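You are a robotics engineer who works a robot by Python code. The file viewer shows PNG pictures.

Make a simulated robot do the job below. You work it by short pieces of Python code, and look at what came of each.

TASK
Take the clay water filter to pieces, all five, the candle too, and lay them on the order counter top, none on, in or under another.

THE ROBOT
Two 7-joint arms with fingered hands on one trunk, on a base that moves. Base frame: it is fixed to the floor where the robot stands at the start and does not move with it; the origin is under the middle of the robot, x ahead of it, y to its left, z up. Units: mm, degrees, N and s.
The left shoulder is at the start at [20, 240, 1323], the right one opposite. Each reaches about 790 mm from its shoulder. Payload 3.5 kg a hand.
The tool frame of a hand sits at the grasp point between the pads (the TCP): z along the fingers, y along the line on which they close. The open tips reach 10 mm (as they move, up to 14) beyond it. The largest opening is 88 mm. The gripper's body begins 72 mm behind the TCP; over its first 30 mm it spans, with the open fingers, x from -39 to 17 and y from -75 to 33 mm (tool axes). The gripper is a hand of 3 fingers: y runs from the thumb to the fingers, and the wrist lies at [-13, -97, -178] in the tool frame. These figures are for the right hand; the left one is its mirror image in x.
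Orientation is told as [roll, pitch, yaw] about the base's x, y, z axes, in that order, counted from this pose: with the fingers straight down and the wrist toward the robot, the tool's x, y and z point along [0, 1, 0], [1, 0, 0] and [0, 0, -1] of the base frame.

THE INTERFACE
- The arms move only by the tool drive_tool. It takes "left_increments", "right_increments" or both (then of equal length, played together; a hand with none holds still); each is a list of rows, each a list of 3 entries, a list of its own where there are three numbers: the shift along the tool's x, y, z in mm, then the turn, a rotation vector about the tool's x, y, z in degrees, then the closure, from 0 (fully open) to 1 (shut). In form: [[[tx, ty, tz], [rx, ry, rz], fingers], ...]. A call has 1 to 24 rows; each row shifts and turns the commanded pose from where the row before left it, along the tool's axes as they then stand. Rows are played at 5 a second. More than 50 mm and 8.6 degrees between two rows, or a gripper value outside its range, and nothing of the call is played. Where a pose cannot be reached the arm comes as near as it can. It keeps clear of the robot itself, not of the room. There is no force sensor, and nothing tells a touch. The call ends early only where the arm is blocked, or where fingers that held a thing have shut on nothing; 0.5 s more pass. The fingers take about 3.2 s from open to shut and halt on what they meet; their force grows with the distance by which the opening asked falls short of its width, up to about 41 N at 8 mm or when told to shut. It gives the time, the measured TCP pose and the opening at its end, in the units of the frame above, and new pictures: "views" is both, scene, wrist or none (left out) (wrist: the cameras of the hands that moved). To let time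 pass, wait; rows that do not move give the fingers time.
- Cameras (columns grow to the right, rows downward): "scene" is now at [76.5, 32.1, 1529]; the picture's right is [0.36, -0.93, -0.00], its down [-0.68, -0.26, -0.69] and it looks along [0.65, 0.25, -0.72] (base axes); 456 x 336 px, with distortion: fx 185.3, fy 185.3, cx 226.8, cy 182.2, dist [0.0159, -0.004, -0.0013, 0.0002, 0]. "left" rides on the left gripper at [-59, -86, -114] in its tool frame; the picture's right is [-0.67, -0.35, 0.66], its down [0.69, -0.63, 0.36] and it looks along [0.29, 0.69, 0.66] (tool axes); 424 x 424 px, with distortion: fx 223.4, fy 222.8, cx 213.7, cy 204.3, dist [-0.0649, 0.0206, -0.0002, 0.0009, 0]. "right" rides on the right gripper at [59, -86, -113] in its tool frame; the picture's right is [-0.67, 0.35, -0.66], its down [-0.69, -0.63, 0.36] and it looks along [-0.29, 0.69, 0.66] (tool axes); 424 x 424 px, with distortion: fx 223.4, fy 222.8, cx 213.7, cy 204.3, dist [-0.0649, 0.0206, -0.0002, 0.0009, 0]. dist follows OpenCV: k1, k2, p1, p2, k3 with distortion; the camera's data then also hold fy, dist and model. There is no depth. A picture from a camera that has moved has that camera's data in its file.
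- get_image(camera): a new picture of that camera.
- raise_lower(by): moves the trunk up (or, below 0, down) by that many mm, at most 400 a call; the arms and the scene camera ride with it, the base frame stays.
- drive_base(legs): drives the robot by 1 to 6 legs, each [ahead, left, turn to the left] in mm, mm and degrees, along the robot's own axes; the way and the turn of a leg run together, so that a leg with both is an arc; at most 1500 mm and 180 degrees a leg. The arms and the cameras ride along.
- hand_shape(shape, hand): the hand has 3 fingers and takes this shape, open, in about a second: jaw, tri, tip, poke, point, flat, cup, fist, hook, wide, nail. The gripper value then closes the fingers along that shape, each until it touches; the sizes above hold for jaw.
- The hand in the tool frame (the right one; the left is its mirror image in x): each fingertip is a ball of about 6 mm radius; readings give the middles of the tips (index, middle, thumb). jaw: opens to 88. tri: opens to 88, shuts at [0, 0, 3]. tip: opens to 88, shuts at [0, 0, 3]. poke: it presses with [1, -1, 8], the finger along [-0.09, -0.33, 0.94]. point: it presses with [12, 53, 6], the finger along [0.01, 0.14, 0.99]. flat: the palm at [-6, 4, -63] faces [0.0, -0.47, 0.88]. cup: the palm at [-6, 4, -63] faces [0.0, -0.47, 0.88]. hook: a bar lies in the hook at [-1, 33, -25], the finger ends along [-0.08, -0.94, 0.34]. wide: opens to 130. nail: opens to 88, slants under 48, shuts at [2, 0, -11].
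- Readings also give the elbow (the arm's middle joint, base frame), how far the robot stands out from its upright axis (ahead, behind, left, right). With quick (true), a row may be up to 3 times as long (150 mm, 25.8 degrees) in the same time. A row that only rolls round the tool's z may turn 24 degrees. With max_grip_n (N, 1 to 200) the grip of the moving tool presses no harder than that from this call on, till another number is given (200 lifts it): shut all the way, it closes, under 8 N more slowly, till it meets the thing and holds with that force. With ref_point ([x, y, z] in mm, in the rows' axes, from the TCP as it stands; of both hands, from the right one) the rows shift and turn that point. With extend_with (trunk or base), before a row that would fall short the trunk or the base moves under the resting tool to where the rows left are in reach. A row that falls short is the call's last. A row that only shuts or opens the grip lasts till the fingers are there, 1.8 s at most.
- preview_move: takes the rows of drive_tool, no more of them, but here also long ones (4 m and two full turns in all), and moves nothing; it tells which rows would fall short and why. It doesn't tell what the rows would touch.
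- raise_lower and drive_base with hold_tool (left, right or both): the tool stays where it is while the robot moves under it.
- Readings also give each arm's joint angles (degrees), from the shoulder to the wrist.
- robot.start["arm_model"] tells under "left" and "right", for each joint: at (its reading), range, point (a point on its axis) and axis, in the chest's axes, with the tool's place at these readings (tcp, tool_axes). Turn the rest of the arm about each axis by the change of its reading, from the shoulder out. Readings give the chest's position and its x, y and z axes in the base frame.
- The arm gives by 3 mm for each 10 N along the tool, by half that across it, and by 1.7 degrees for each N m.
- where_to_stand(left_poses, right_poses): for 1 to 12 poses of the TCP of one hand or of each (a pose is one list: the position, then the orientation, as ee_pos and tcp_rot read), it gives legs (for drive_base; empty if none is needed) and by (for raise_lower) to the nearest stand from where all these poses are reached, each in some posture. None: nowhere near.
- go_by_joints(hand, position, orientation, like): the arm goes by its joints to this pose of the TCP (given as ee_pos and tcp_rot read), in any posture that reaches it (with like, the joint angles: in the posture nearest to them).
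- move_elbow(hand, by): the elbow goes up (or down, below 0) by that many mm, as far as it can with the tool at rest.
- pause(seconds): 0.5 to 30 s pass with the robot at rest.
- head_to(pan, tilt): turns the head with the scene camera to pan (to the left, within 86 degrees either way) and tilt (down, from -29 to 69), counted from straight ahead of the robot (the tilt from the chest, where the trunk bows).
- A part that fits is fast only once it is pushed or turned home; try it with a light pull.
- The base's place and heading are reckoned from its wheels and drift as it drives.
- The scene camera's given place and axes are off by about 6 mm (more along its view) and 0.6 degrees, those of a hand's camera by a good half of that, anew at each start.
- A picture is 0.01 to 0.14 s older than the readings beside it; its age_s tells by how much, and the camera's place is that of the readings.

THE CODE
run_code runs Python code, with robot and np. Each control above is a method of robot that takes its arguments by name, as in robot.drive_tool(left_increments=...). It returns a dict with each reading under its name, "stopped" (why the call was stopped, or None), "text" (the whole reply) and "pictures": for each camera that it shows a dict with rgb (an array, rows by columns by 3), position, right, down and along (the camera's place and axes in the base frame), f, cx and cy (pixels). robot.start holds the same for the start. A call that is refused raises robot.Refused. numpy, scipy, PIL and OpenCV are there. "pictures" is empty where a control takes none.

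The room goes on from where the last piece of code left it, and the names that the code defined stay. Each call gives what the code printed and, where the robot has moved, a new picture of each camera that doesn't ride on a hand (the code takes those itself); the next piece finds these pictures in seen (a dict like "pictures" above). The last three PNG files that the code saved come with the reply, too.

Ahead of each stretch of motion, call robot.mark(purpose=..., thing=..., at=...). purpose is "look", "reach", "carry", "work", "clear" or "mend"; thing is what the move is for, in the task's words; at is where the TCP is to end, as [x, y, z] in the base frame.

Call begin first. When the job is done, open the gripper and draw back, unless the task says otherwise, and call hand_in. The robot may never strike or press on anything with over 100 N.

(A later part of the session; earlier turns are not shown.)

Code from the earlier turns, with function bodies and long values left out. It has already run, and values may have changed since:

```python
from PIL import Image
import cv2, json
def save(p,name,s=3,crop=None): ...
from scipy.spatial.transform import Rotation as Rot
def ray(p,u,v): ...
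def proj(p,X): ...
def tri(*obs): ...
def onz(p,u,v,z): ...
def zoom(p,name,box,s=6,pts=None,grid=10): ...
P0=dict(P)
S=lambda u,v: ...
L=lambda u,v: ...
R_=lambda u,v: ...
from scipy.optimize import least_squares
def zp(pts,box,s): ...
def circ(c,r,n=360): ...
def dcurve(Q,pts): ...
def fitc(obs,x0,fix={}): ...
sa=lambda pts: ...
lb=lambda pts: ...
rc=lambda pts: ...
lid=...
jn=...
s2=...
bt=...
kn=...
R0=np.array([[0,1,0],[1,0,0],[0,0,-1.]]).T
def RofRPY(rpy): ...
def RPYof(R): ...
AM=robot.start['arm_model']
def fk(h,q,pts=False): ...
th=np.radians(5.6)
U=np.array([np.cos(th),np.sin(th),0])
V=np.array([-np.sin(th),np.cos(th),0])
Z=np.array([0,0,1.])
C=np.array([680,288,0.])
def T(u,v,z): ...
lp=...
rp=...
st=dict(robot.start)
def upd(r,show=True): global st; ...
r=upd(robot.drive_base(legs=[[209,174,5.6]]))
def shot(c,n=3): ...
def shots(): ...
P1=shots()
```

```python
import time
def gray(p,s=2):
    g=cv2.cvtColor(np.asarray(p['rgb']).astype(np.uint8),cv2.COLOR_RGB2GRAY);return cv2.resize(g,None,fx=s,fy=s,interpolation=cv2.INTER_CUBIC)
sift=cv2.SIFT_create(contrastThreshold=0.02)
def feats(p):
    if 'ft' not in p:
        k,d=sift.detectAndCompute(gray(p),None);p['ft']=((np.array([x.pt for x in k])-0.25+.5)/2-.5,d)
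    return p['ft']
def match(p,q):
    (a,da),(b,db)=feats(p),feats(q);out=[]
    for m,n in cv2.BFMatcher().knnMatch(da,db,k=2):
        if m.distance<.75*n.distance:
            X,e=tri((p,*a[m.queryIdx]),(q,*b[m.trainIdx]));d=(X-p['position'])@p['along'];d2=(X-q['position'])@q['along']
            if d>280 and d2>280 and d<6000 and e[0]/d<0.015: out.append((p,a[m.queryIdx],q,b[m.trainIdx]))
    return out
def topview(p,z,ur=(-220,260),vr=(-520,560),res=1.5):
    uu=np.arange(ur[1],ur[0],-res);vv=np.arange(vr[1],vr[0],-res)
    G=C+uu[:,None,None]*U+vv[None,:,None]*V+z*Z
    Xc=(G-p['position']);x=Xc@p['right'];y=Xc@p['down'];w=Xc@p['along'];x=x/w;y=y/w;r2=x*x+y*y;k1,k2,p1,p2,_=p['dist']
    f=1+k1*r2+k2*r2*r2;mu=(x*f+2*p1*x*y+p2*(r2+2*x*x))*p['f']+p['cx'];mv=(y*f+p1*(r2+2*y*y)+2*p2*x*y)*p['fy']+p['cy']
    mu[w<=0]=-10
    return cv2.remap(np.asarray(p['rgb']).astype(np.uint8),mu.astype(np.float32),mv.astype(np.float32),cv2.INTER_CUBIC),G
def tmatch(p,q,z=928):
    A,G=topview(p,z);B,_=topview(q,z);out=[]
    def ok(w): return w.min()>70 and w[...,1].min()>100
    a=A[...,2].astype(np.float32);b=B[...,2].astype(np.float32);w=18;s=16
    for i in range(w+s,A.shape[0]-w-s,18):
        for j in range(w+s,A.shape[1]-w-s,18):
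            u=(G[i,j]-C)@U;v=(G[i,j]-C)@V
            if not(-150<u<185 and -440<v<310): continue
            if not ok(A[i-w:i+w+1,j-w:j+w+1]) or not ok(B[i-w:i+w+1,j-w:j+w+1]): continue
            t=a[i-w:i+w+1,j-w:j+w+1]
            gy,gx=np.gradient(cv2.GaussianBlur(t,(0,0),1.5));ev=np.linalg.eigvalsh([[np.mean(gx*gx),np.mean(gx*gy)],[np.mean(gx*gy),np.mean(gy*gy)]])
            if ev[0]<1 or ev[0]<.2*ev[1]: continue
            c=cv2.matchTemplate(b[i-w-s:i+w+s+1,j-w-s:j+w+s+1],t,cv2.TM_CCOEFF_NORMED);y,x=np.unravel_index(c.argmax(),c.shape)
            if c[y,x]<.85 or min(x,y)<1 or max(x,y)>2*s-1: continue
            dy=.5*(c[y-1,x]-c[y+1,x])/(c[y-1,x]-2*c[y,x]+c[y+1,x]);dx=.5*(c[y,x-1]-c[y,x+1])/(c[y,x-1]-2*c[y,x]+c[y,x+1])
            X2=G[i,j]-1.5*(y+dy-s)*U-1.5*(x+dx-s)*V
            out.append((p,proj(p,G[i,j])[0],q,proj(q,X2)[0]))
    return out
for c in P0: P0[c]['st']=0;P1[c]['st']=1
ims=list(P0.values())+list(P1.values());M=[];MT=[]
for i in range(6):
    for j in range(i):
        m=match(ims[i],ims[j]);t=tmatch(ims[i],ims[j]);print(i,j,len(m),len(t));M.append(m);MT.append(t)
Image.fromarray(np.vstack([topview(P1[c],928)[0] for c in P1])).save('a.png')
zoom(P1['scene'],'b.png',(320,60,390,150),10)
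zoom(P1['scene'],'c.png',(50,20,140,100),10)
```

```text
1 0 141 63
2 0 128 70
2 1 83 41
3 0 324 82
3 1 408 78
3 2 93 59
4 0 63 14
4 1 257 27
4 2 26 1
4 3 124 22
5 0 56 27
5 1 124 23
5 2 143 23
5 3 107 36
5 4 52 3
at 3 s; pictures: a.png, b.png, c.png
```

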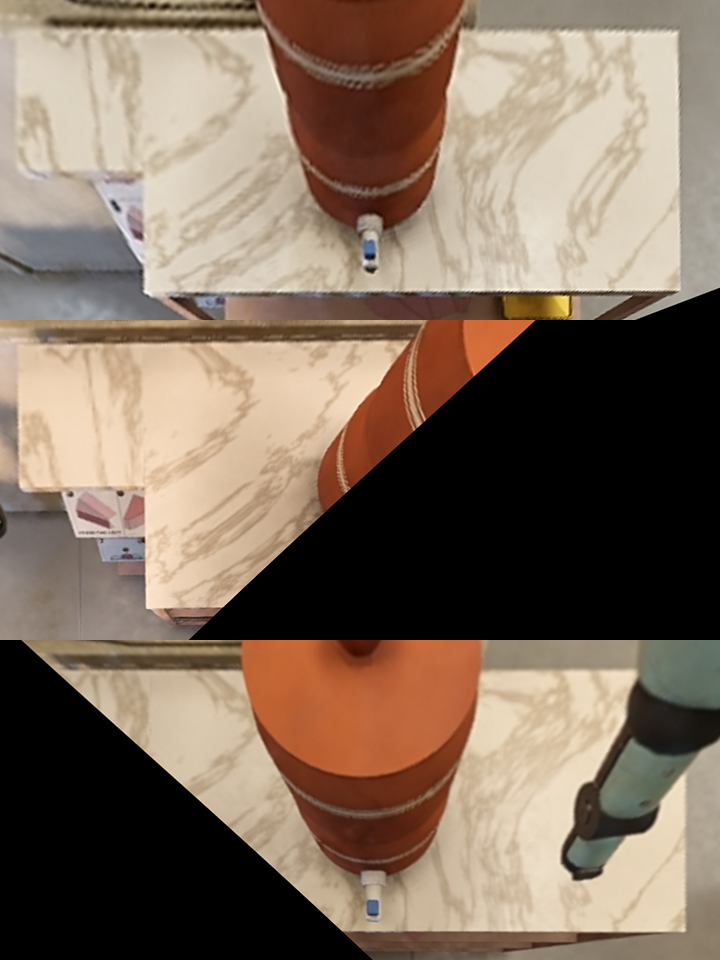

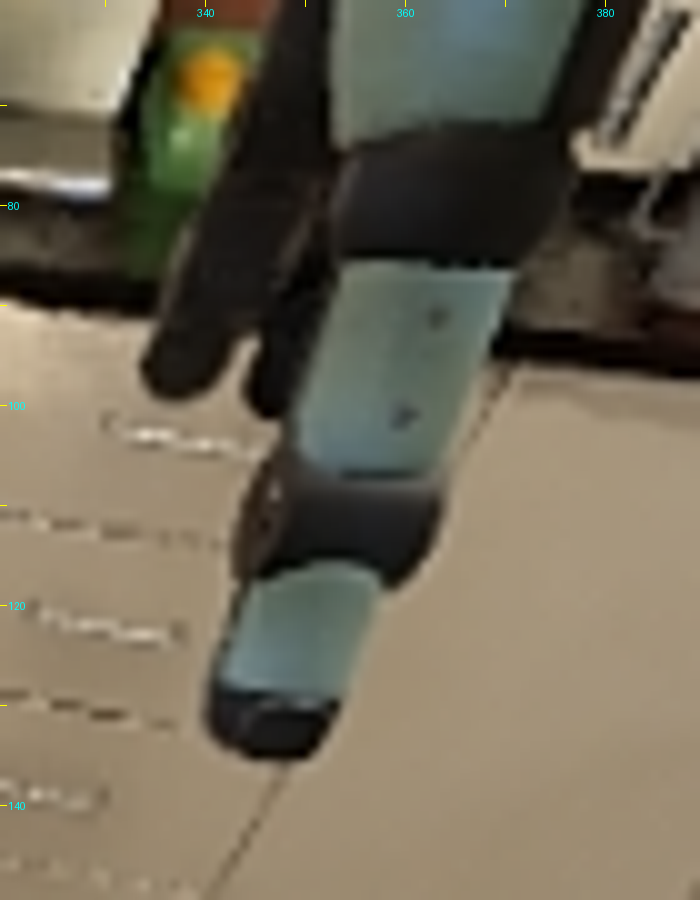

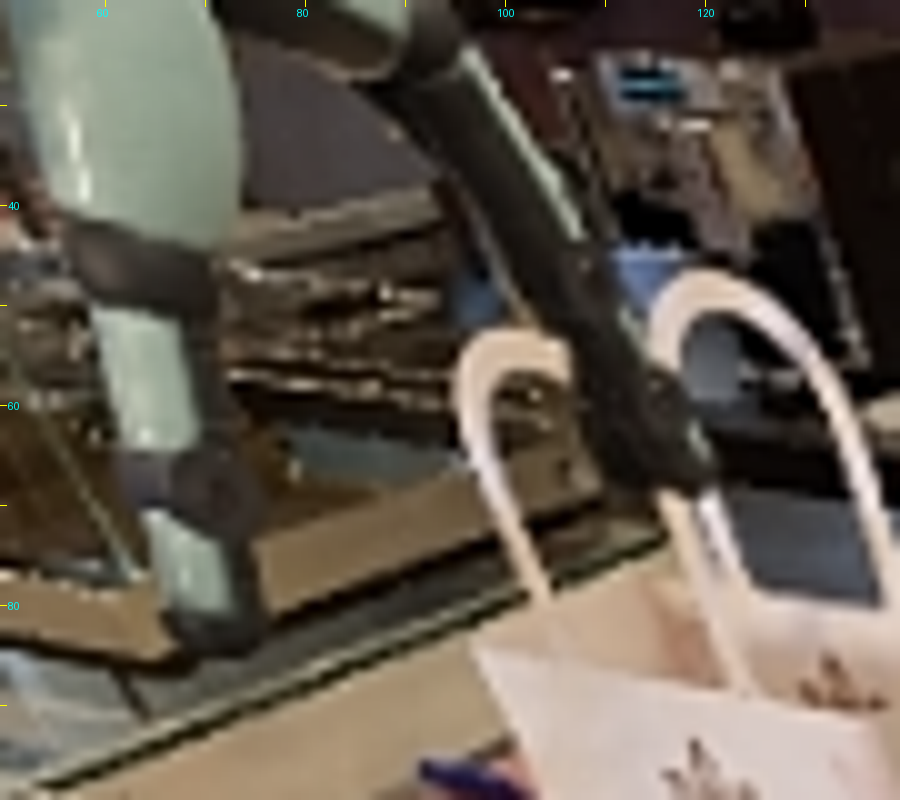

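```python
CI={'scene':0,'left':1,'right':2}
def nrm(p,uv):
    K=np.array([[p['f'],0,p['cx']],[0,p['fy'],p['cy']],[0,0,1.]])
    x=cv2.undistortPointsIter(np.array(uv,float).reshape(-1,1,2),K,np.array(p['dist'],float),None,None,(3,100,1e-9))[:,0]
    d=np.c_[x,np.ones(len(x))];return d/np.linalg.norm(d,axis=1)[:,None]
def pose_c(p,x,k=None):
    p=p.get('raw',p)
    R=np.array([p['right'],p['down'],p['along']]).T;c=x[6*CI[p['cam']]:][:6].copy()
    if k is not None: c=c+x[22+6*k:28+6*k]
    o=p['position']+R@c[:3];R=R@Rot.from_rotvec(np.radians(c[3:])).as_matrix()
    if p.get('st',1)==0:
        Rz=Rot.from_euler('z',x[20],degrees=True).as_matrix();o=Rz@o+[x[18],x[19],0];R=Rz@R
    return o,R
def cor(p):
    p=p.get('raw',p)
    k=[i for i,q in enumerate(ims) if q is p]
    o,R=pose_c(p,XC,k[0] if k and 28+6*k[0]<=len(XC) else None);q=dict(p);q.update(position=o,right=R[:,0],down=R[:,1],along=R[:,2],raw=p);return q
def tipw(h,i): return np.array(st[h+'_ee_pos'])+RofRPY(st[h+'_tcp_rot'])@np.array(st[h+'_fingertips'][i])
KN=[(P1['scene'],(337.3,95),tipw('right',0)),(P1['scene'],(347.3,96.8),tipw('right',1)),(P1['scene'],(346.3,129.7),tipw('right',2)),(P1['scene'],(70.5,80.5),tipw('left',2))]
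for p,uv,X in KN: print(uv,proj(p,X))
def idx(p): return [i for i,q in enumerate(ims) if q is p][0]
def bundle():
    global XC
    prep=lambda MM:[(idx(m[0][0]),nrm(m[0][0],[a[1] for a in m]),idx(m[0][2]),nrm(m[0][2],[a[3] for a in m])) for m in MM if len(m)]
    E=prep(M);ET=prep(MT)
    sig=np.array([3,3,6,.35,.35,.35]+[2,2,3,.2,.2,.2]*2+[8,8,.7]+[50]+[.4,.4,.4,.07,.07,.07]*len(ims));x0=np.zeros(len(sig));x0[21]=928
    def res(x):
        ps=[pose_c(p,x,k) for k,p in enumerate(ims)];o=[]
        for i,a,j,b in E:
            A=a@ps[i][1].T;B=b@ps[j][1].T;t=ps[j][0]-ps[i][0];t/=np.linalg.norm(t)
            n1=np.cross(t,A);n2=np.cross(t,B)
            o.append((n1*B).sum(1)/np.sqrt((n1**2).sum(1)+(n2**2).sum(1))*210/.5)
        for i,a,j,b in ET:
            A=a@ps[i][1].T;B=b@ps[j][1].T
            XA=ps[i][0]+A*((x[21]-ps[i][0][2])/A[:,2])[:,None];XB=ps[j][0]+B*((x[21]-ps[j][0][2])/B[:,2])[:,None]
            o.append((XA-XB)[:,:2].ravel()/2.)
        o=np.concatenate(o);o=np.sign(o)*np.sqrt(np.log1p(o*o))
        k=[]
        for p,uv,X in KN:
            oo,R=ps[idx(p)];d=R.T@(X-oo);k+=list((d/np.linalg.norm(d)-nrm(p,[uv])[0])*200/1.)
        return np.r_[o,k,(x-x0)/sig]
    r=least_squares(res,x0,x_scale=sig,max_nfev=60);XC=r.x
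    sd=np.sqrt(np.diag(np.linalg.inv(r.jac.T@r.jac)))
    print(XC[:18].reshape(3,6).round(2),XC[18:22].round(2),'sd',sd[:22].round(2),'med',np.median(abs(r.fun)))
bundle()
Q0={c:cor(P0[c]) for c in P0};Q1={c:cor(P1[c]) for c in P1}
cc=lambda obs:[(cor(p),pts) for p,pts in obs]
s1=lambda pts:(P1['scene'],zp(pts,(210,110),7))
lid.append(s1([(222,265),(245,320),(310,385),(400,422),(510,438),(620,420),(690,372),(713,315),(690,250),(620,190),(400,144),(320,158),(255,197)]))
kn.append(s1([(440,170),(460,192),(500,197),(533,178),(515,150),(480,141)]))
jn.append(s1([(230,640),(300,700),(410,724),(510,705)]))
print('lid',fitc(cc(lid),[676,288,1240,85]));print('knob',fitc(cc(kn),[676,288,1285,16]));print('joint',fitc(cc(jn),[676,288,1085,86]));print('s2',fitc(cc(s2),[676,288,1030,96]))
zoom(P1['right'],'a.png',(110,135,175,195),14)
zoom(P1['right'],'b.png',(15,235,80,295),14)
zoom(P1['scene'],'c.png',(232,220,272,260),20)
```

```text
(337.3, 95) [[339.37481059  93.55857646]]
(347.3, 96.8) [[349.76720284  94.78114515]]
(346.3, 129.7) [[347.64493075 126.51619224]]
(70.5, 80.5) [[72.33880242 81.33416621]]
[[-1.48 -1.5  -0.25 -0.05  0.57 -0.28]
 [ 2.11  0.47  1.12  0.12  0.32  0.25]
 [ 4.18  0.04 -1.54  0.38 -0.08 -0.08]] [ 1.5600e+00  1.2400e+00 -4.0000e-02  9.2412e+02] sd [1.16 0.94 1.39 0.09 0.11 0.11 1.6  1.2  1.67 0.11 0.09 0.11 1.02 1.
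 1.55 0.1  0.1  0.1  1.36 1.48 0.06 3.93] med 0.19119264577017767
lid (array([ 676.5,  286.4, 1249.5,   86.2]), np.float64(0.42))
knob (array([ 672.9,  285.4, 1292.1,   17.6]), np.float64(0.71))
joint (array([ 675. ,  285.4, 1097.1,   87.8]), np.float64(0.5))
s2 (array([ 677.1,  286.5, 1042.3,   94.7]), np.float64(0.24))
at 3 s; pictures: a.png, b.png, c.png
```

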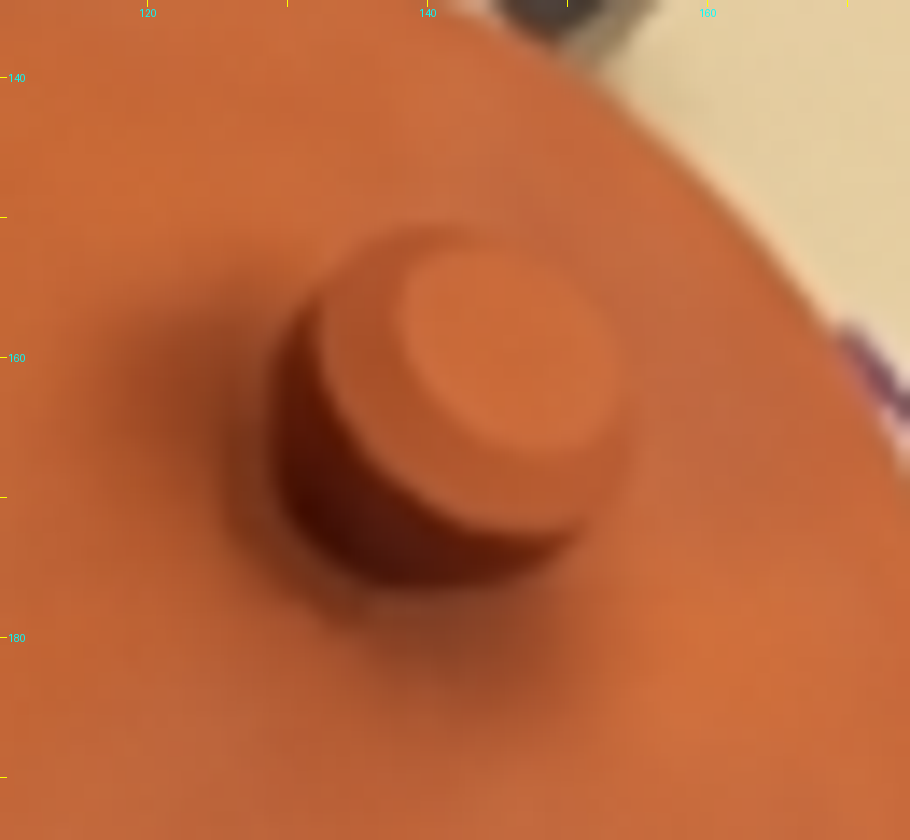

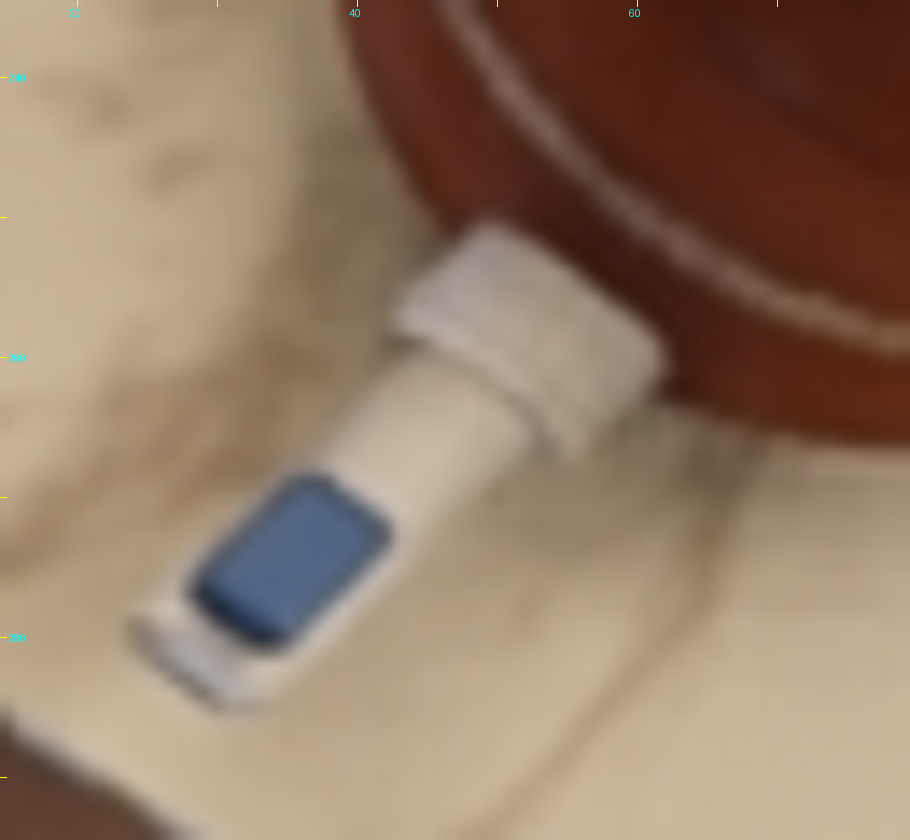

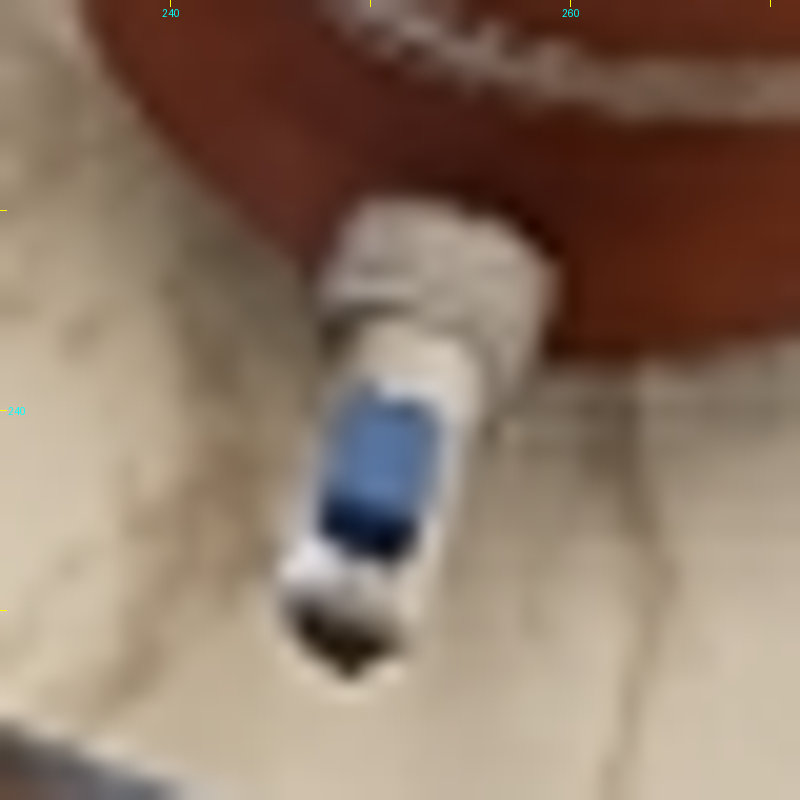

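```python
r1=lambda pts:(P1['right'],zp(pts,(110,135),14))
kw=[r1([(322,310),(335,400),(400,485),(500,532),(580,522),(632,430),(430,226),(360,255)]),s1([(428,185),(445,206),(485,215),(525,207),(540,188)]),lb([(246,283),(268,303),(305,292),(335,255),(338,228)]),rc([(592,95),(620,135),(665,160),(705,160)])]
print(fitc(cc(kw),[676,286,1285,17]),fitc(cc(kw),[676,286,1285,17],{0:676,1:286}))
print(fitc(cc([r1([(402,300),(440,400),(540,455),(610,410),(600,320),(480,250)])]),[676,286,1290,13],{0:676,1:286}))
print(fitc(cc([r1([(280,490),(300,535),(370,585),(430,588)]),s1([(445,243),(470,256),(500,252)])]),[676,286,1265,13],{0:676,1:286}))
lid.append((P1['right'],zp([(140,335),(160,392),(215,442),(275,457),(335,435),(359,375),(340,320),(290,273),(225,253),(165,272)],(0,0),2)))
print('lid',fitc(cc(lid),[676,288,1240,85]))
print('bottom',fitc(cc([bt,s1([(360,897),(420,893),(470,872),(245,858)])]),[676,288,935,80],{0:676,1:286}))
C=np.array([676,286,0.])
def toT(X): X=np.array(X)-C;return np.array([X@U,X@V,X[2]]).round(1)
def pose(h): return np.array(st[h+'_ee_pos'],float),RofRPY(st[h+'_tcp_rot'])
def RY(yaw,pitch=0,roll=0): return RofRPY([roll,pitch,yaw+5.6])
from scipy.spatial.transform import Slerp
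def seg(p0,Ra,p1,Rb,n=None,v=40,w=7.5):
    if n is None: n=max(1,int(np.ceil(max(np.linalg.norm(p1-p0)/v,np.degrees(Rot.from_matrix(Ra.T@Rb).magnitude())/w))))
    rv=Rot.from_matrix(Ra.T@Rb).as_rotvec()
    return [(p0+(p1-p0)*t,Ra@Rot.from_rotvec(rv*t).as_matrix()) for t in np.arange(1,n+1)/n]
def bez(pts,Ra,Rb,n,ease=.5,rend=1.):
    from math import comb
    pts=np.array(pts,float);k=len(pts)-1;t=np.linspace(0,1,400)
    B=sum(comb(k,i)*(t**i*(1-t)**(k-i))[:,None]*pts[i] for i in range(k+1));s=np.r_[0,np.cumsum(np.linalg.norm(np.diff(B,axis=0),axis=1))]+1e-9*np.arange(400);s/=s[-1]
    x=np.arange(1,n+1)/n;x=(1-ease)*x+ease*(3*x*x-2*x**3);rv=Rot.from_matrix(Ra.T@Rb).as_rotvec()
    return [(np.array([np.interp(a,s,B[:,i]) for i in range(3)]),Ra@Rot.from_rotvec(rv*min(1,a/rend)).as_matrix()) for a in x]
G={'left':0.,'right':0.}
def rows(h,path,g=None,start=None):
    p,R=start or pose(h);out=[];n=len(path)
    gs=[G[h]]*n if g is None else (list(np.linspace(G[h],g,n+1)[1:]) if np.isscalar(g) else g)
    for (q,Rq),gg in zip(path,gs):
        out.append([[float(x) for x in R.T@(q-p)],[float(x) for x in Rot.from_matrix(R.T@Rq).as_rotvec(degrees=True)],float(gg)]);p,R=q,Rq
    return out
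def go(left=None,right=None,show=True,**kw):
    a={}
    if left is not None:a['left_increments']=left
    if right is not None:a['right_increments']=right
    r=robot.drive_tool(**a,**kw)
    if left is not None:G['left']=left[-1][2]
    if right is not None:G['right']=right[-1][2]
    upd(r,show)
    if r['stopped']: print(r['text'])
    return r
def pv(left=None,right=None):
    a={}
    if left is not None:a['left_increments']=left
    if right is not None:a['right_increments']=right
    r=robot.preview_move(**a);print(r['text']);return r
def mark(pu,th,at): robot.mark(purpose=pu,thing=th,at=[float(x) for x in at])
Zr=[0,0,0]
def ik(h,X,R,q0=None,dz=0,wm=0.02):
    cp=np.array(st['chest position'])+[0,0,dz];cR=np.array(st['chest axes']).T
    Xc=cR.T@(X-cp);Rc=cR.T@R;rg=np.array(AM[h]['range']);q0=np.array(st[h+'_joint angles'] if q0 is None else q0,float)
    def res(q):
        p,Rq=fk(h,q);return np.r_[p-Xc,3*Rot.from_matrix(Rq.T@Rc).as_rotvec(degrees=True),wm*(q-q0),.5*((q-rg.mean(1))/(rg[:,1]-rg[:,0])*2)**5]
    r=least_squares(res,np.clip(q0,rg[:,0]+.1,rg[:,1]-.1),bounds=(rg[:,0],rg[:,1]));return r.x,np.linalg.norm(r.fun[:6])
def sim(h,wps,dz=0,q=None,start=None):
    p,R=start or pose(h);q=st[h+'_joint angles'] if q is None else q
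    for X,Rx in wps:
        for a,b in seg(p,R,X,Rx,v=60,w=15): q,e=ik(h,a,b,q,dz)
        p,R=X,Rx;print(toT(X),RPYof(Rx).round(),q.round(),round(e,1),'elb',fk(h,q,True)[2][3].round())
    return q
for yaw in (0,-30,-50):
    w=[(T(0,0,1340),RY(yaw)),(T(0,0,1278),RY(yaw)),(T(0,0,1330),RY(yaw)),(T(50,225,1300),RY(yaw+20)),(T(50,225,965),RY(yaw+20))]
    sim('left',w);pv(left=rows('left',w))
```

```text
(array([ 678.8,  287.1, 1284.8,   17.9]), np.float64(0.76)) (array([ 676. ,  286. , 1286.9,   17.8]), np.float64(0.86))
(array([ 676. ,  286. , 1295.7,   11.8]), np.float64(0.21))
(array([ 676. ,  286. , 1265.4,   12.1]), np.float64(0.19))
lid (array([ 675.2,  286.4, 1250.3,   86.2]), np.float64(0.45))
Traceback (most recent call last):
  File "code9", line 9, in <module>
    print('bottom',fitc(cc([bt,s1([(360,897),(420,893),(470,872),(245,858)])]),[676,288,935,80],{0:676,1:286}))
                        ~~^^^^^^^^^^^^^^^^^^^^^^^^^^^^^^^^^^^^^^^^^^^^^^^^^^^^
  File "code8", line 48, in <lambda>
    cc=lambda obs:[(cor(p),pts) for p,pts in obs]
                                    ^^^^^
ValueError: too many values to unpack (expected 2)
at 3 s; pictures: none, as the robot has not moved
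```

```python
print('bottom',fitc(cc(bt+[s1([(360,897),(420,893),(470,872),(245,858)])]),[676,288,935,80],{0:676,1:286}))
C=np.array([676,286,0.])
def toT(X): X=np.array(X)-C;return np.array([X@U,X@V,X[2]]).round(1)
def pose(h): return np.array(st[h+'_ee_pos'],float),RofRPY(st[h+'_tcp_rot'])
def RY(yaw,pitch=0,roll=0): return RofRPY([roll,pitch,yaw+5.6])
def seg(p0,Ra,p1,Rb,n=None,v=40,w=7.5):
    if n is None: n=max(1,int(np.ceil(max(np.linalg.norm(p1-p0)/v,np.degrees(Rot.from_matrix(Ra.T@Rb).magnitude())/w))))
    rv=Rot.from_matrix(Ra.T@Rb).as_rotvec()
    return [(p0+(p1-p0)*t,Ra@Rot.from_rotvec(rv*t).as_matrix()) for t in np.arange(1,n+1)/n]
def bez(pts,Ra,Rb,n,ease=.5,rend=1.):
    from math import comb
    pts=np.array(pts,float);k=len(pts)-1;t=np.linspace(0,1,400)
    B=sum(comb(k,i)*(t**i*(1-t)**(k-i))[:,None]*pts[i] for i in range(k+1));s=np.r_[0,np.cumsum(np.linalg.norm(np.diff(B,axis=0),axis=1))]+1e-9*np.arange(400);s/=s[-1]
    x=np.arange(1,n+1)/n;x=(1-ease)*x+ease*(3*x*x-2*x**3);rv=Rot.from_matrix(Ra.T@Rb).as_rotvec()
    return [(np.array([np.interp(a,s,B[:,i]) for i in range(3)]),Ra@Rot.from_rotvec(rv*min(1,a/rend)).as_matrix()) for a in x]
G={'left':0.,'right':0.}
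def rows(h,path,g=None,start=None):
    p,R=start or pose(h);out=[];n=len(path)
    gs=[G[h]]*n if g is None else (list(np.linspace(G[h],g,n+1)[1:]) if np.isscalar(g) else g)
    for (q,Rq),gg in zip(path,gs):
        out.append([[float(x) for x in R.T@(q-p)],[float(x) for x in Rot.from_matrix(R.T@Rq).as_rotvec(degrees=True)],float(gg)]);p,R=q,Rq
    return out
def go(left=None,right=None,show=True,**kw):
    a={}
    if left is not None:a['left_increments']=left
    if right is not None:a['right_increments']=right
    r=robot.drive_tool(**a,**kw)
    if left is not None:G['left']=left[-1][2]
    if right is not None:G['right']=right[-1][2]
    upd(r,show)
    if r['stopped']: print(r['text'])
    return r
def pv(left=None,right=None):
    a={}
    if left is not None:a['left_increments']=left
    if right is not None:a['right_increments']=right
    r=robot.preview_move(**a);print(r['text']);return r
def mark(pu,th,at): robot.mark(purpose=pu,thing=th,at=[float(x) for x in at])
Zr=[0,0,0]
def ik(h,X,R,q0=None,dz=0,wm=0.02):
    cp=np.array(st['chest position'])+[0,0,dz];cR=np.array(st['chest axes']).T
    Xc=cR.T@(X-cp);Rc=cR.T@R;rg=np.array(AM[h]['range']);q0=np.array(st[h+'_joint angles'] if q0 is None else q0,float)
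    def res(q):
        p,Rq=fk(h,q);return np.r_[p-Xc,3*Rot.from_matrix(Rq.T@Rc).as_rotvec(degrees=True),wm*(q-q0),.5*((q-rg.mean(1))/(rg[:,1]-rg[:,0])*2)**5]
    r=least_squares(res,np.clip(q0,rg[:,0]+.1,rg[:,1]-.1),bounds=(rg[:,0],rg[:,1]));return r.x,np.linalg.norm(r.fun[:6])
def sim(h,wps,dz=0,q=None,start=None):
    p,R=start or pose(h);q=st[h+'_joint angles'] if q is None else q
    for X,Rx in wps:
        for a,b in seg(p,R,X,Rx,v=60,w=15): q,e=ik(h,a,b,q,dz)
        p,R=X,Rx;print(toT(X),RPYof(Rx).round(),q.round(),round(e,1),'elb',fk(h,q,True)[2][3].round())
    return q
np.set_printoptions(suppress=True,linewidth=160)
for yaw in (0,-30,-50):
    w=[(T(0,0,1340),RY(yaw)),(T(0,0,1278),RY(yaw)),(T(0,0,1330),RY(yaw)),(T(50,225,1300),RY(yaw+20)),(T(50,225,965),RY(yaw+20))]
    sim('left',w);pv(left=rows('left',w))
```

```text
bottom (array([676. , 286. , 943. ,  87.5]), np.float64(0.39))
[   0.    0. 1340.] [0. 0. 6.] [-62. 147.  90. 110. 101. -65.  92.] 76.3 elb [211. 409. 171.]
[   0.    0. 1278.] [0. 0. 6.] [-66. 147.  85. 115.  92. -59.  96.] 78.4 elb [217. 413. 158.]
[   0.    0. 1330.] [0. 0. 6.] [-63. 147.  90. 111. 100. -65.  93.] 76.3 elb [213. 410. 167.]
[  50.  225. 1300.] [ 0.  0. 26.] [-66. 147.  80.  88. 109. -83.  89.] 1.2 elb [218. 414. 155.]
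[ 50. 225. 965.] [ 0.  0. 26.] [-66. 147.  34. 110.  41. -28. 132.] 132.0 elb [217. 428. 137.]
every row is in reach
left fingertips at the last pose, as now bent (base frame): [[748.0, 529.0, 967.0], [743.0, 543.0, 966.0], [657.0, 491.0, 968.0]]
[   0.    0. 1340.] [  0.   0. -24.] [-64. 147.  90. 106. 109. -52.  53.] 58.6 elb [214. 411. 164.]
[   0.    0. 1278.] [  0.   0. -24.] [-66. 147.  83. 110.  99. -44.  57.] 60.5 elb [218. 414. 156.]
[   0.    0. 1330.] [  0.   0. -24.] [-66. 147.  90. 107. 108. -51.  54.] 58.4 elb [216. 412. 160.]
[  50.  225. 1300.] [ 0.  0. -4.] [-62. 143.  72.  85. 122. -62.  42.] 0.0 elb [201. 427. 161.]
[ 50. 225. 965.] [ 0.  0. -4.] [-66. 147.  32. 108.  14. -15. 127.] 124.6 elb [217. 429. 137.]
every row is in reach
left fingertips at the last pose, as now bent (base frame): [[751.0, 504.0, 967.0], [753.0, 518.0, 966.0], [652.0, 517.0, 968.0]]
[   0.    0. 1340.] [  0.   0. -44.] [-66. 147.  90. 102. 124. -47.  22.] 56.7 elb [216. 413. 159.]
[   0.    0. 1278.] [  0.   0. -44.] [-66. 147.  81. 107. 116. -37.  22.] 58.5 elb [218. 414. 156.]
[   0.    0. 1330.] [  0.   0. -44.] [-66. 147.  88. 103. 123. -46.  22.] 56.5 elb [217. 413. 159.]
[  50.  225. 1300.] [  0.   0. -24.] [-64. 144.  71.  79. 140. -60.   8.] 0.0 elb [205. 428. 156.]
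[ 50. 225. 965.] [  0.   0. -24.] [-66. 147.  31. 106. 153.   8. -41.] 125.3 elb [217. 429. 136.]
every row is in reach
left fingertips at the last pose, as now bent (base frame): [[745.0, 488.0, 967.0], [751.0, 500.0, 966.0], [657.0, 533.0, 968.0]]
at 3 s; pictures: scene
```

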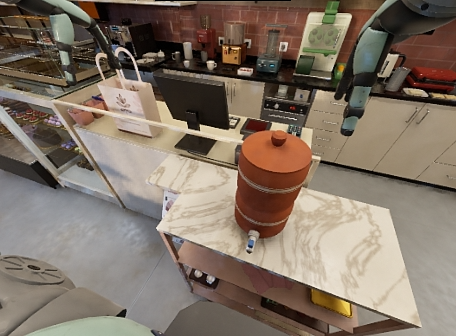

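```python
p,R=pose('left')
path=bez([p,T(-20,60,1420),T(0,0,1390),T(0,0,1322)],R,RY(-45),12)
rw=rows('left',path,.27);pv(left=rw)
mark('reach','lid',T(0,0,1281))
go(left=rw)
P2=shots()
save(P2['left'],'a.png',2)
zoom(cor(P2['left']),'b.png',(150,150,424,424),4,pts=np.vstack([circ(T(0,0,1287),17.8,40),circ(T(0,0,1295.7),11.8,30),circ(T(0,0,1250),86.2,90)]))
```

```text
left hand would fall short: row 8, 9, 10, 11 (row 8: joint 2 at its end (1 is at the shoulder); short by 26.0 mm and 3.0 degrees; another posture of the arm reaches the last pose; with extend_with the robot looks for a place from which the rows are in reach)
left fingertips at the last pose, as now bent (base frame): [[708.0, 248.0, 1323.0], [718.0, 258.0, 1322.0], [635.0, 314.0, 1324.0]]
t 4.7 stopped: None
left [627.9, 377.1, 1406.1] [0.3, -0.1, -23.3] gap 73.8 q [-53.4, 146.6, 88.2, 92.6, 135.2, -79.3, 46.1] elb [329.4, 607.7, 1513.1]
right [542.8, 193.9, 1426.1] [-0.1, 0.2, 5.5] gap 87.9 q [132.7, 52.8, -75.5, 110.3, -114.0, 111.4, -128.9] elb [448.7, -116.2, 1571.6]
at 5 s; pictures: scene, a.png, b.png
```

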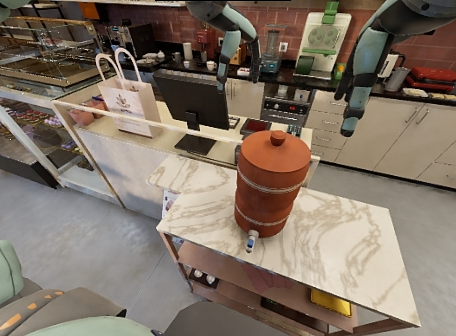

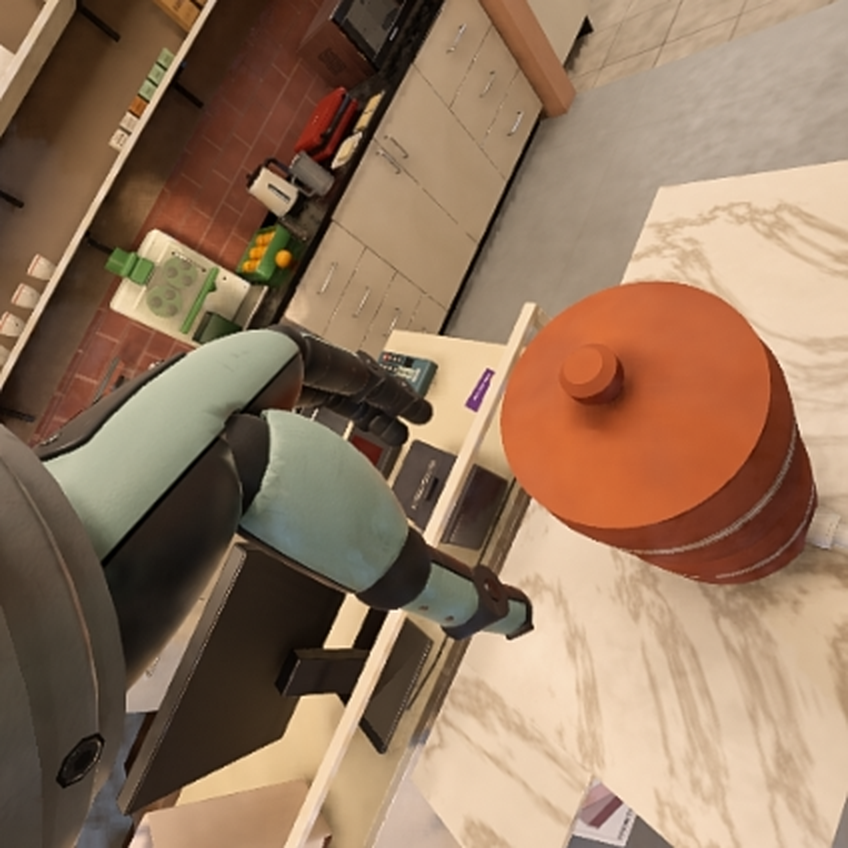

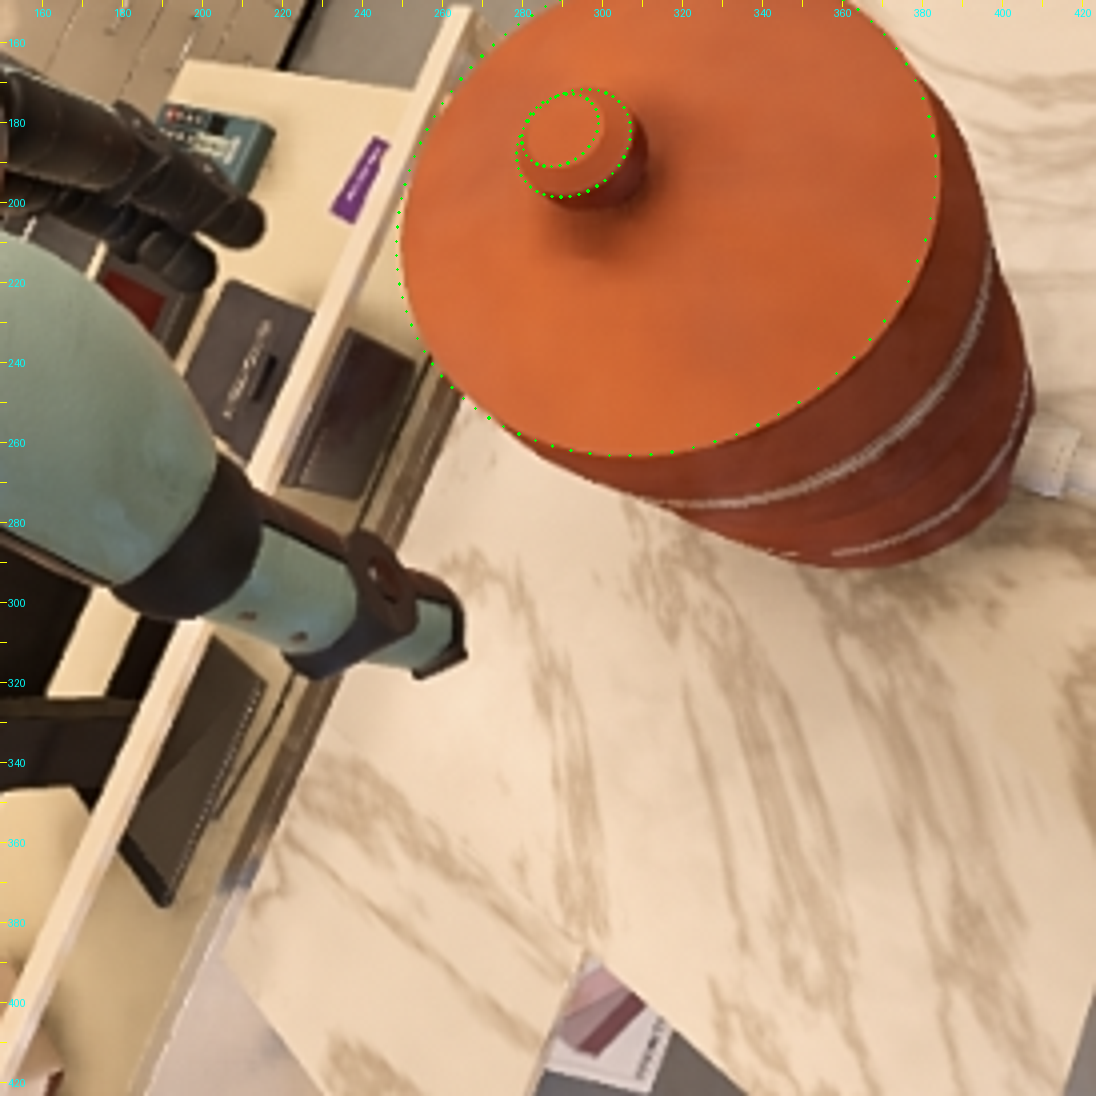

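```python
def fams(h,X,R,dz=0,n=30,seed=0):
    rg=np.array(AM[h]['range']);rs=np.random.RandomState(seed);out=[]
    for i in range(n):
        q,e=ik(h,X,R,rs.uniform(rg[:,0],rg[:,1])*.85,dz,wm=0.0005)
        if e<1 and all(np.abs(q-o).max()>30 for o in out): out.append(q)
    for q in out: print(q.round(),'margin',np.minimum(q-rg[:,0],rg[:,1]-q).min().round(),'elb',fk(h,q,True)[2][3].round())
    return out
t=time.time()
F=fams('left',T(0,0,1335),RY(-45));print(time.time()-t)
print()
Fr=fams('right',T(0,0,1300),RY(45))
```

```text
[ 145.   47. -135.   95.  -33.   37.  159.] margin 12.0 elb [221. 289. 278.]
[ 72.  14.  -5.  94. 155. 161. 114.] margin 3.0 elb [352. 234. -53.]
[  86.   46.  -45.   95.  114. -100.   52.] margin 49.0 elb [332. 356.  62.]
[ 150.  -22.  143.   95.  -50. -100.  -48.] margin 1.0 elb [191.  -1. 175.]
[150. -22. 143.  95.  69. 100.  70.] margin 1.0 elb [191.  -1. 175.]
[  80.   38.  -32.   95. -144.  115.  161.] margin 11.0 elb [344. 332.  20.]
2.884467363357544

[ 147.   24. -139.   87.   -8.   29.  155.] margin 8.0 elb [ 230. -178.  273.]
[ 72.  -7.  -4.  86. 143. 149. 120.] margin 15.0 elb [ 328. -136.  -75.]
[ 89.  30. -50.  87. 103. -97.  58.] margin 53.0 elb [ 357. -273.   48.]
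[ 118.   40.  -93.   88.  -91.   57. -166.] margin 6.0 elb [ 313. -279.  182.]
at 5 s; pictures: none, as the robot has not moved
```

```python
def fkw(h,q):
    cp=np.array(st['chest position']);cR=np.array(st['chest axes']).T;p,R,J=fk(h,q,True);return cp+cR@p,cR@R,[cp+cR@j for j in J]
def jsim(h,q1,n=10):
    q0=np.array(st[h+'_joint angles'])
    for t in np.linspace(0,1,n+1):
        p,R,J=fkw(h,q0+(q1-q0)*t);print(toT(p),RPYof(R).round(),'wr',toT(J[6]),'elb',toT(J[3]))
qL,e=ik('left',T(0,5,1365),RY(-45),[86,46,-45,95,114,-100,52]);print(qL.round(),e)
jsim('left',qL)
w=[(T(0,0,1281),RY(-45)),(T(0,0,1330),RY(-45)),(T(50,225,1300),RY(-25)),(T(50,225,975),RY(-25)),(T(0,150,1320),RY(-70)),(T(0,82,1225),RY(-90)),(T(0,82,1290),RY(-90)),(T(0,82-240,1290),RY(-90)),(T(0,82-240,1075),RY(-90)),(T(0,82,1075),RY(-90))]
sim('left',w,q=qL,start=(T(0,5,1365),RY(-45)))
print('right current')
w=[(T(0,0,1300),RY(45)),(T(0,0,1190),RY(45)),(T(0,0,1190),RY(110)),(T(0,0,1190),RY(0)),(T(0,0,1380),RY(45)),(T(-100,-380,1300),RY(0)),(T(-100,-380,1020),RY(0)),(T(0,-150,1320),RY(70)),(T(0,-82,1225),RY(90)),(T(0,-82,1290),RY(90)),(T(0,-82-240,1290),RY(90)),(T(0,-82-240,1075),RY(90))]
sim('right',w)
print('right natural')
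sim('right',w,q=[89,30,-50,87,103,-97,58],start=w[0])
```

```text
[  90.   47.  -44.   92.  118. -103.   52.] 0.001944057146601789
[ -40.2   93.4 1407.1] [  0.   0. -23.] wr [ -90.3  134.6 1541.1] elb [-311.5  351.3 1512.3]
[ -38.8  192.2 1456.6] [  5.  -6. -12.] wr [-112.5  216.6 1583.5] elb [-365.4  384.2 1521.9]
[ -55.2  285.3 1485.9] [  3. -11.  -1.] wr [-143.2  300.7 1605. ] elb [-411.3  417.2 1507. ]
[ -73.9  360.8 1485.3] [ -2. -14.   7.] wr [-169.2  376.1 1598.7] elb [-439.7  446.9 1472.3]
[ -79.3  406.6 1458.1] [-10. -14.  12.] wr [-176.6  431.1 1568.1] elb [-444.3  469.4 1426. ]
[ -64.1  413.9 1417.9] [-17. -12.  12.] wr [-158.3  454.3 1525.8] elb [-423.3  480.6 1378.9]
[ -32.4  379.5 1381. ] [-22. -10.   7.] wr [-117.6  438.5 1487.8] elb [-380.   477.  1341.7]
[   2.1  307.7 1359. ] [-23.  -8.  -2.] wr [ -68.4  382.1 1467. ] elb [-322.5  456.4 1322.7]
[  23.9  210.5 1354. ] [-20.  -7. -15.] wr [ -29.3  291.1 1467.2] elb [-261.8  418.5 1326.6]
[  23.   103.9 1359.2] [-12.  -4. -28.] wr [ -16.3  178.  1482.2] elb [-210.   365.2 1353.1]
[  -0.    5. 1365.] [  0.  -0. -39.] wr [ -36.1   59.1 1498.8] elb [-177.3  300.2 1396.9]
[   0.    0. 1281.] [  0.   0. -39.] [ 79.  46. -45. 100. 107. -96.  52.] 0.0 elb [331. 365.  25.]
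[   0.    0. 1330.] [  0.   0. -39.] [  86.   46.  -45.   96.  114. -100.   52.] 0.0 elb [332. 357.  58.]
[  50.  225. 1300.] [  0.   0. -19.] [ 69.  68. -36.  91. 113. -96.  40.] 0.0 elb [255. 463.  33.]
[ 50. 225. 975.] [  0.   0. -19.] [ 36.  53. -40.  86.  74. -58.  21.] 0.0 elb [ 217.  448. -134.]
[  -0.  150. 1320.] [  0.   0. -64.] [  74.   62.  -37.   88.  140. -105.    8.] 0.0 elb [280. 439.  39.]
[  -0.   82. 1225.] [  0.   0. -84.] [  67.   48.  -38.   86.  136. -105.   -8.] 0.0 elb [311. 394. -24.]
[  -0.   82. 1290.] [  0.   0. -84.] [  76.   50.  -38.   82.  144. -110.   -3.] 0.0 elb [319. 387.  18.]
[   0. -158. 1290.] [  0.   0. -84.] [ 91.  16. -45.  60. 124. -99.   1.] 0.0 elb [359. 201.  40.]
[   0. -158. 1075.] [  0.   0. -84.] [ 68.  11. -50.  63. 103. -81. -14.] 0.0 elb [340. 212. -92.]
[  -0.   82. 1075.] [  0.   0. -84.] [ 52.  43. -40.  85. 120. -92. -24.] 0.0 elb [ 287.  392. -105.]
right current
[   0.    0. 1300.] [ 0.  0. 51.] [ 106.   39.  -76.   88. -108.   71. -168.] 0.0 elb [ 334. -288.  135.]
[   0.    0. 1190.] [ 0.  0. 51.] [  98.   37.  -84.   94. -117.   60. -156.] 0.0 elb [ 348. -292.   86.]
[   0.    0. 1190.] [  0.   0. 116.] [ 125.   12. -147.   60. -127.  -75.  -83.] 0.1 elb [ 313. -149.  163.]
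[   0.    0. 1190.] [0. 0. 6.] [ 136.   17. -127.   92.  -94.   46.  -94.] 0.0 elb [ 274. -147.  221.]
[   0.    0. 1380.] [ 0.  0. 51.] [ 122.   40.  -87.   82.  -90.   68. -172.] 7.3 elb [ 299. -275.  205.]
[-100. -380. 1300.] [0. 0. 6.] [ 121.  107. -102.  129. -114.   79. -154.] 0.0 elb [  85. -517.  129.]
[-100. -380. 1020.] [0. 0. 6.] [  48.   90.  -77.  129. -164.   55. -115.] 0.2 elb [ 146. -528.   18.]
[   0. -150. 1320.] [ 0.  0. 76.] [ 126.   67. -109.  113.  -90.   36. -172.] 69.6 elb [ 236. -399.  207.]
[   0.  -82. 1225.] [ 0.  0. 96.] [ 126.   49. -125.  111.  -90.    8. -172.] 77.8 elb [ 281. -321.  212.]
[   0.  -82. 1290.] [ 0.  0. 96.] [ 130.   54. -118.  113.  -90.   16. -172.] 91.7 elb [ 260. -342.  225.]
[  -0. -322. 1290.] [ 0.  0. 96.] [ 130.   62. -145.   76. -156.  -85.  -70.] 0.0 elb [ 239. -388.  213.]
[  -0. -322. 1075.] [ 0.  0. 96.] [ 105.   57. -141.   79. -160.  -59.  -96.] 0.0 elb [ 298. -394.  116.]
right natural
[   0.    0. 1300.] [ 0.  0. 51.] [ 89.  30. -50.  87. 103. -97.  58.] 0.0 elb [ 357. -273.   48.]
[   0.    0. 1190.] [ 0.  0. 51.] [ 77.  28. -54.  93.  88. -88.  57.] 0.0 elb [ 354. -285.  -25.]
[   0.    0. 1190.] [  0.   0. 116.] [  77.   16.  -41.   61.  128. -109.  -20.] 0.0 elb [ 356. -225.  -34.]
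[   0.    0. 1190.] [0. 0. 6.] [  84.   21.  -62.   92.   88. -118.  120.] 0.0 elb [ 360. -238.   -1.]
[   0.    0. 1380.] [ 0.  0. 51.] [  94.   24.  -37.   78.  108. -114.   60.] 0.0 elb [ 357. -239.   71.]
[-100. -380. 1300.] [0. 0. 6.] [ 48. 100. -20. 127. 116. -92.  75.] 0.0 elb [ 105. -528.   85.]
[-100. -380. 1020.] [0. 0. 6.] [ 14.  78. -34. 128.  55. -68.  78.] 0.0 elb [ 105. -531.  -65.]
[   0. -150. 1320.] [ 0.  0. 76.] [  80.   48.  -39.   89.  129. -102.   20.] 0.0 elb [ 324. -380.   34.]
[   0.  -82. 1225.] [ 0.  0. 96.] [  73.   34.  -40.   82.  125. -102.   -1.] 0.0 elb [ 345. -322.  -30.]
[   0.  -82. 1290.] [ 0.  0. 96.] [  81.   35.  -39.   78.  133. -107.    3.] 0.0 elb [ 351. -314.   15.]
[  -0. -322. 1290.] [ 0.  0. 96.] [  69.   61.  -31.   76.  156. -125.  -10.] 0.0 elb [ 279. -444.   14.]
[  -0. -322. 1075.] [ 0.  0. 96.] [  42.   49.  -24.   79.  128. -109.  -32.] 0.0 elb [ 248. -434. -118.]
at 5 s; pictures: none, as the robot has not moved
```

```python
fl=lambda a:[float(x) for x in a]
mark('reach','lid',T(0,0,1281))
try:
    r=upd(robot.go_by_joints(hand='left',position=fl(T(0,5,1365)),orientation=fl(RPYof(RY(-45))),like=fl(qL)))
    print(r['text'])
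except robot.Refused as e: print('refused',e)
```

```text
t 9.2 stopped: None
left [675.6, 290.9, 1364.4] [0.0, 0.2, -39.4] gap 73.8 q [90.5, 47.1, -44.5, 91.9, 119.0, -102.9, 52.4] elb [470.0, 566.4, 1397.3]
right [543.7, 192.2, 1426.0] [0.1, 0.2, 5.6] gap 87.9 q [132.7, 52.8, -75.5, 110.3, -114.0, 111.5, -129.0] elb [448.7, -116.2, 1571.6]
time: 9.2
left_ee_pos: [675.6, 290.9, 1364.4]
left_tcp_rot: [0.0, 0.2, -39.4]
left_finger_gap: 73.8
left_shape: jaw
left_fingertips: [[-5.5, 41.8, 3.4], [9.1, 41.2, 3.1], [-0.5, -42.5, 3.3]]
left_joint angles: [90.5, 47.1, -44.5, 91.9, 119.0, -102.9, 52.4]
left_elbow: [470.0, 566.4, 1397.3]
right_ee_pos: [543.7, 192.2, 1426.0]
right_tcp_rot: [0.1, 0.2, 5.6]
right_finger_gap: 87.9
right_shape: jaw
right_fingertips: [[4.7, 48.6, 2.8], [-9.0, 50.1, 3.3], [-0.1, -50.0, 1.3]]
right_joint angles: [132.7, 52.8, -75.5, 110.3, -114.0, 111.5, -129.0]
right_elbow: [448.7, -116.2, 1571.6]
trunk travel left (down, up): [-395.0, 60.0]
robot x, y, heading: [197.3, 184.1, 5.9]
stands out: [540.0, 253.0, 429.0, 376.0]
chest position: [175.8, 182.8, 1320.6]
chest axes: [[0.9952, 0.097, -0.013], [-0.097, 0.9953, -0.0002], [0.0129, 0.0014, 0.9999]]
head pan, tilt: [20.8, 45.6]
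at 9 s; pictures: scene
```

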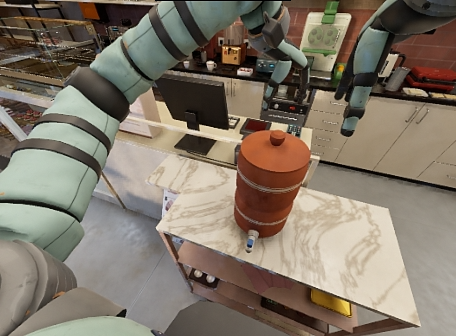

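```python
P3=shots()
def addim(p):
    for q in ims:
        if np.linalg.norm(p['position']-q['position'])>60:
            M.append(match(p,q));MT.append(tmatch(p,q))
    ims.append(p)
addim(P2['left']);addim(P3['left']);bundle()
zoom(cor(P3['left']),'b.png',(170,110,400,340),4,pts=np.vstack([circ(T(0,0,1287),17.8,40),circ(T(0,0,1295.7),11.8,30),circ(T(0,0,1250),86.2,90)]))
print('lid',fitc(cc(lid),[676,288,1240,85]))
```

```text
[[-1.92 -1.47 -0.8  -0.11  0.61 -0.28]
 [ 0.45  0.99  1.21  0.09  0.35  0.24]
 [ 4.29 -0.58 -1.67  0.3  -0.07 -0.11]] [  0.51   0.54  -0.07 921.31] sd [0.77 0.78 1.01 0.07 0.09 0.09 1.2  0.82 1.51 0.08 0.07 0.08 0.87 0.89 1.26 0.09 0.08 0.09 1.09 1.13 0.05 3.25] med 0.1868881022652215
lid (array([ 676.3,  286.4, 1248.9,   86.6]), np.float64(0.47))
at 9 s; pictures: b.png
```

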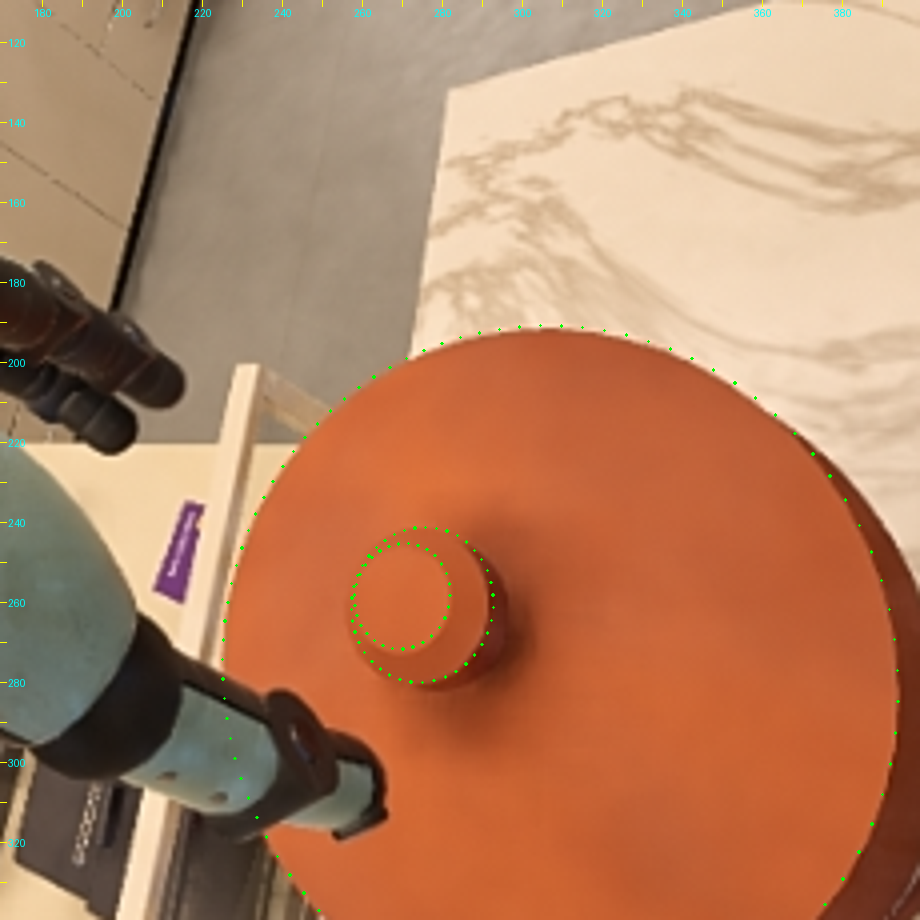

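```python
def run(left=None,right=None,**kw):
    a={}
    if left is not None:a['left_increments']=left
    if right is not None:a['right_increments']=right
    t=robot.preview_move(**a)['text']
    if 'fall short' in t or 'every row is in reach' not in t: raise RuntimeError(t)
    return go(left,right,**kw)
p,R=pose('left');Rg=RY(-45);X=T(0,0,1281)-Rg[:,0]*1
run(left=rows('left',bez([p,X+30*Z,X],R,Rg,6,.8),[.25,.32,.38,.38,.38,.38]))
r=go(left=[[Zr,Zr,1.]],max_grip_n=25)
print(st['left_fingertips'])
P4=shots();save(P4['left'],'a.png',2);zoom(P4['scene'],'b.png',(220,70,340,190),7)
```

```text
t 10.8 stopped: None
left [675.9, 284.1, 1281.0] [0.0, 0.2, -39.4] gap 56.0 q [80.1, 46.4, -46.3, 100.1, 107.6, -95.2, 52.1] elb [465.1, 579.2, 1344.0]
right [543.5, 192.4, 1426.1] [0.1, 0.2, 5.6] gap 87.9 q [132.7, 52.8, -75.4, 110.3, -114.0, 111.5, -129.0] elb [448.7, -116.2, 1571.6]
t 12.7 stopped: None
left [676.3, 283.6, 1281.3] [-0.1, 0.4, -39.4] gap 25.2 q [80.2, 46.4, -46.3, 100.0, 107.6, -95.2, 52.0] elb [465.1, 579.2, 1344.0]
right [543.6, 191.8, 1426.1] [0.1, 0.2, 5.6] gap 87.9 q [132.8, 52.8, -75.4, 110.3, -114.0, 111.5, -129.0] elb [448.7, -116.2, 1571.6]
[[-5.1, 17.8, 2.9], [8.7, 18.6, 2.7], [0.1, -22.0, 2.2]]
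at 13 s; pictures: scene, a.png, b.png
```

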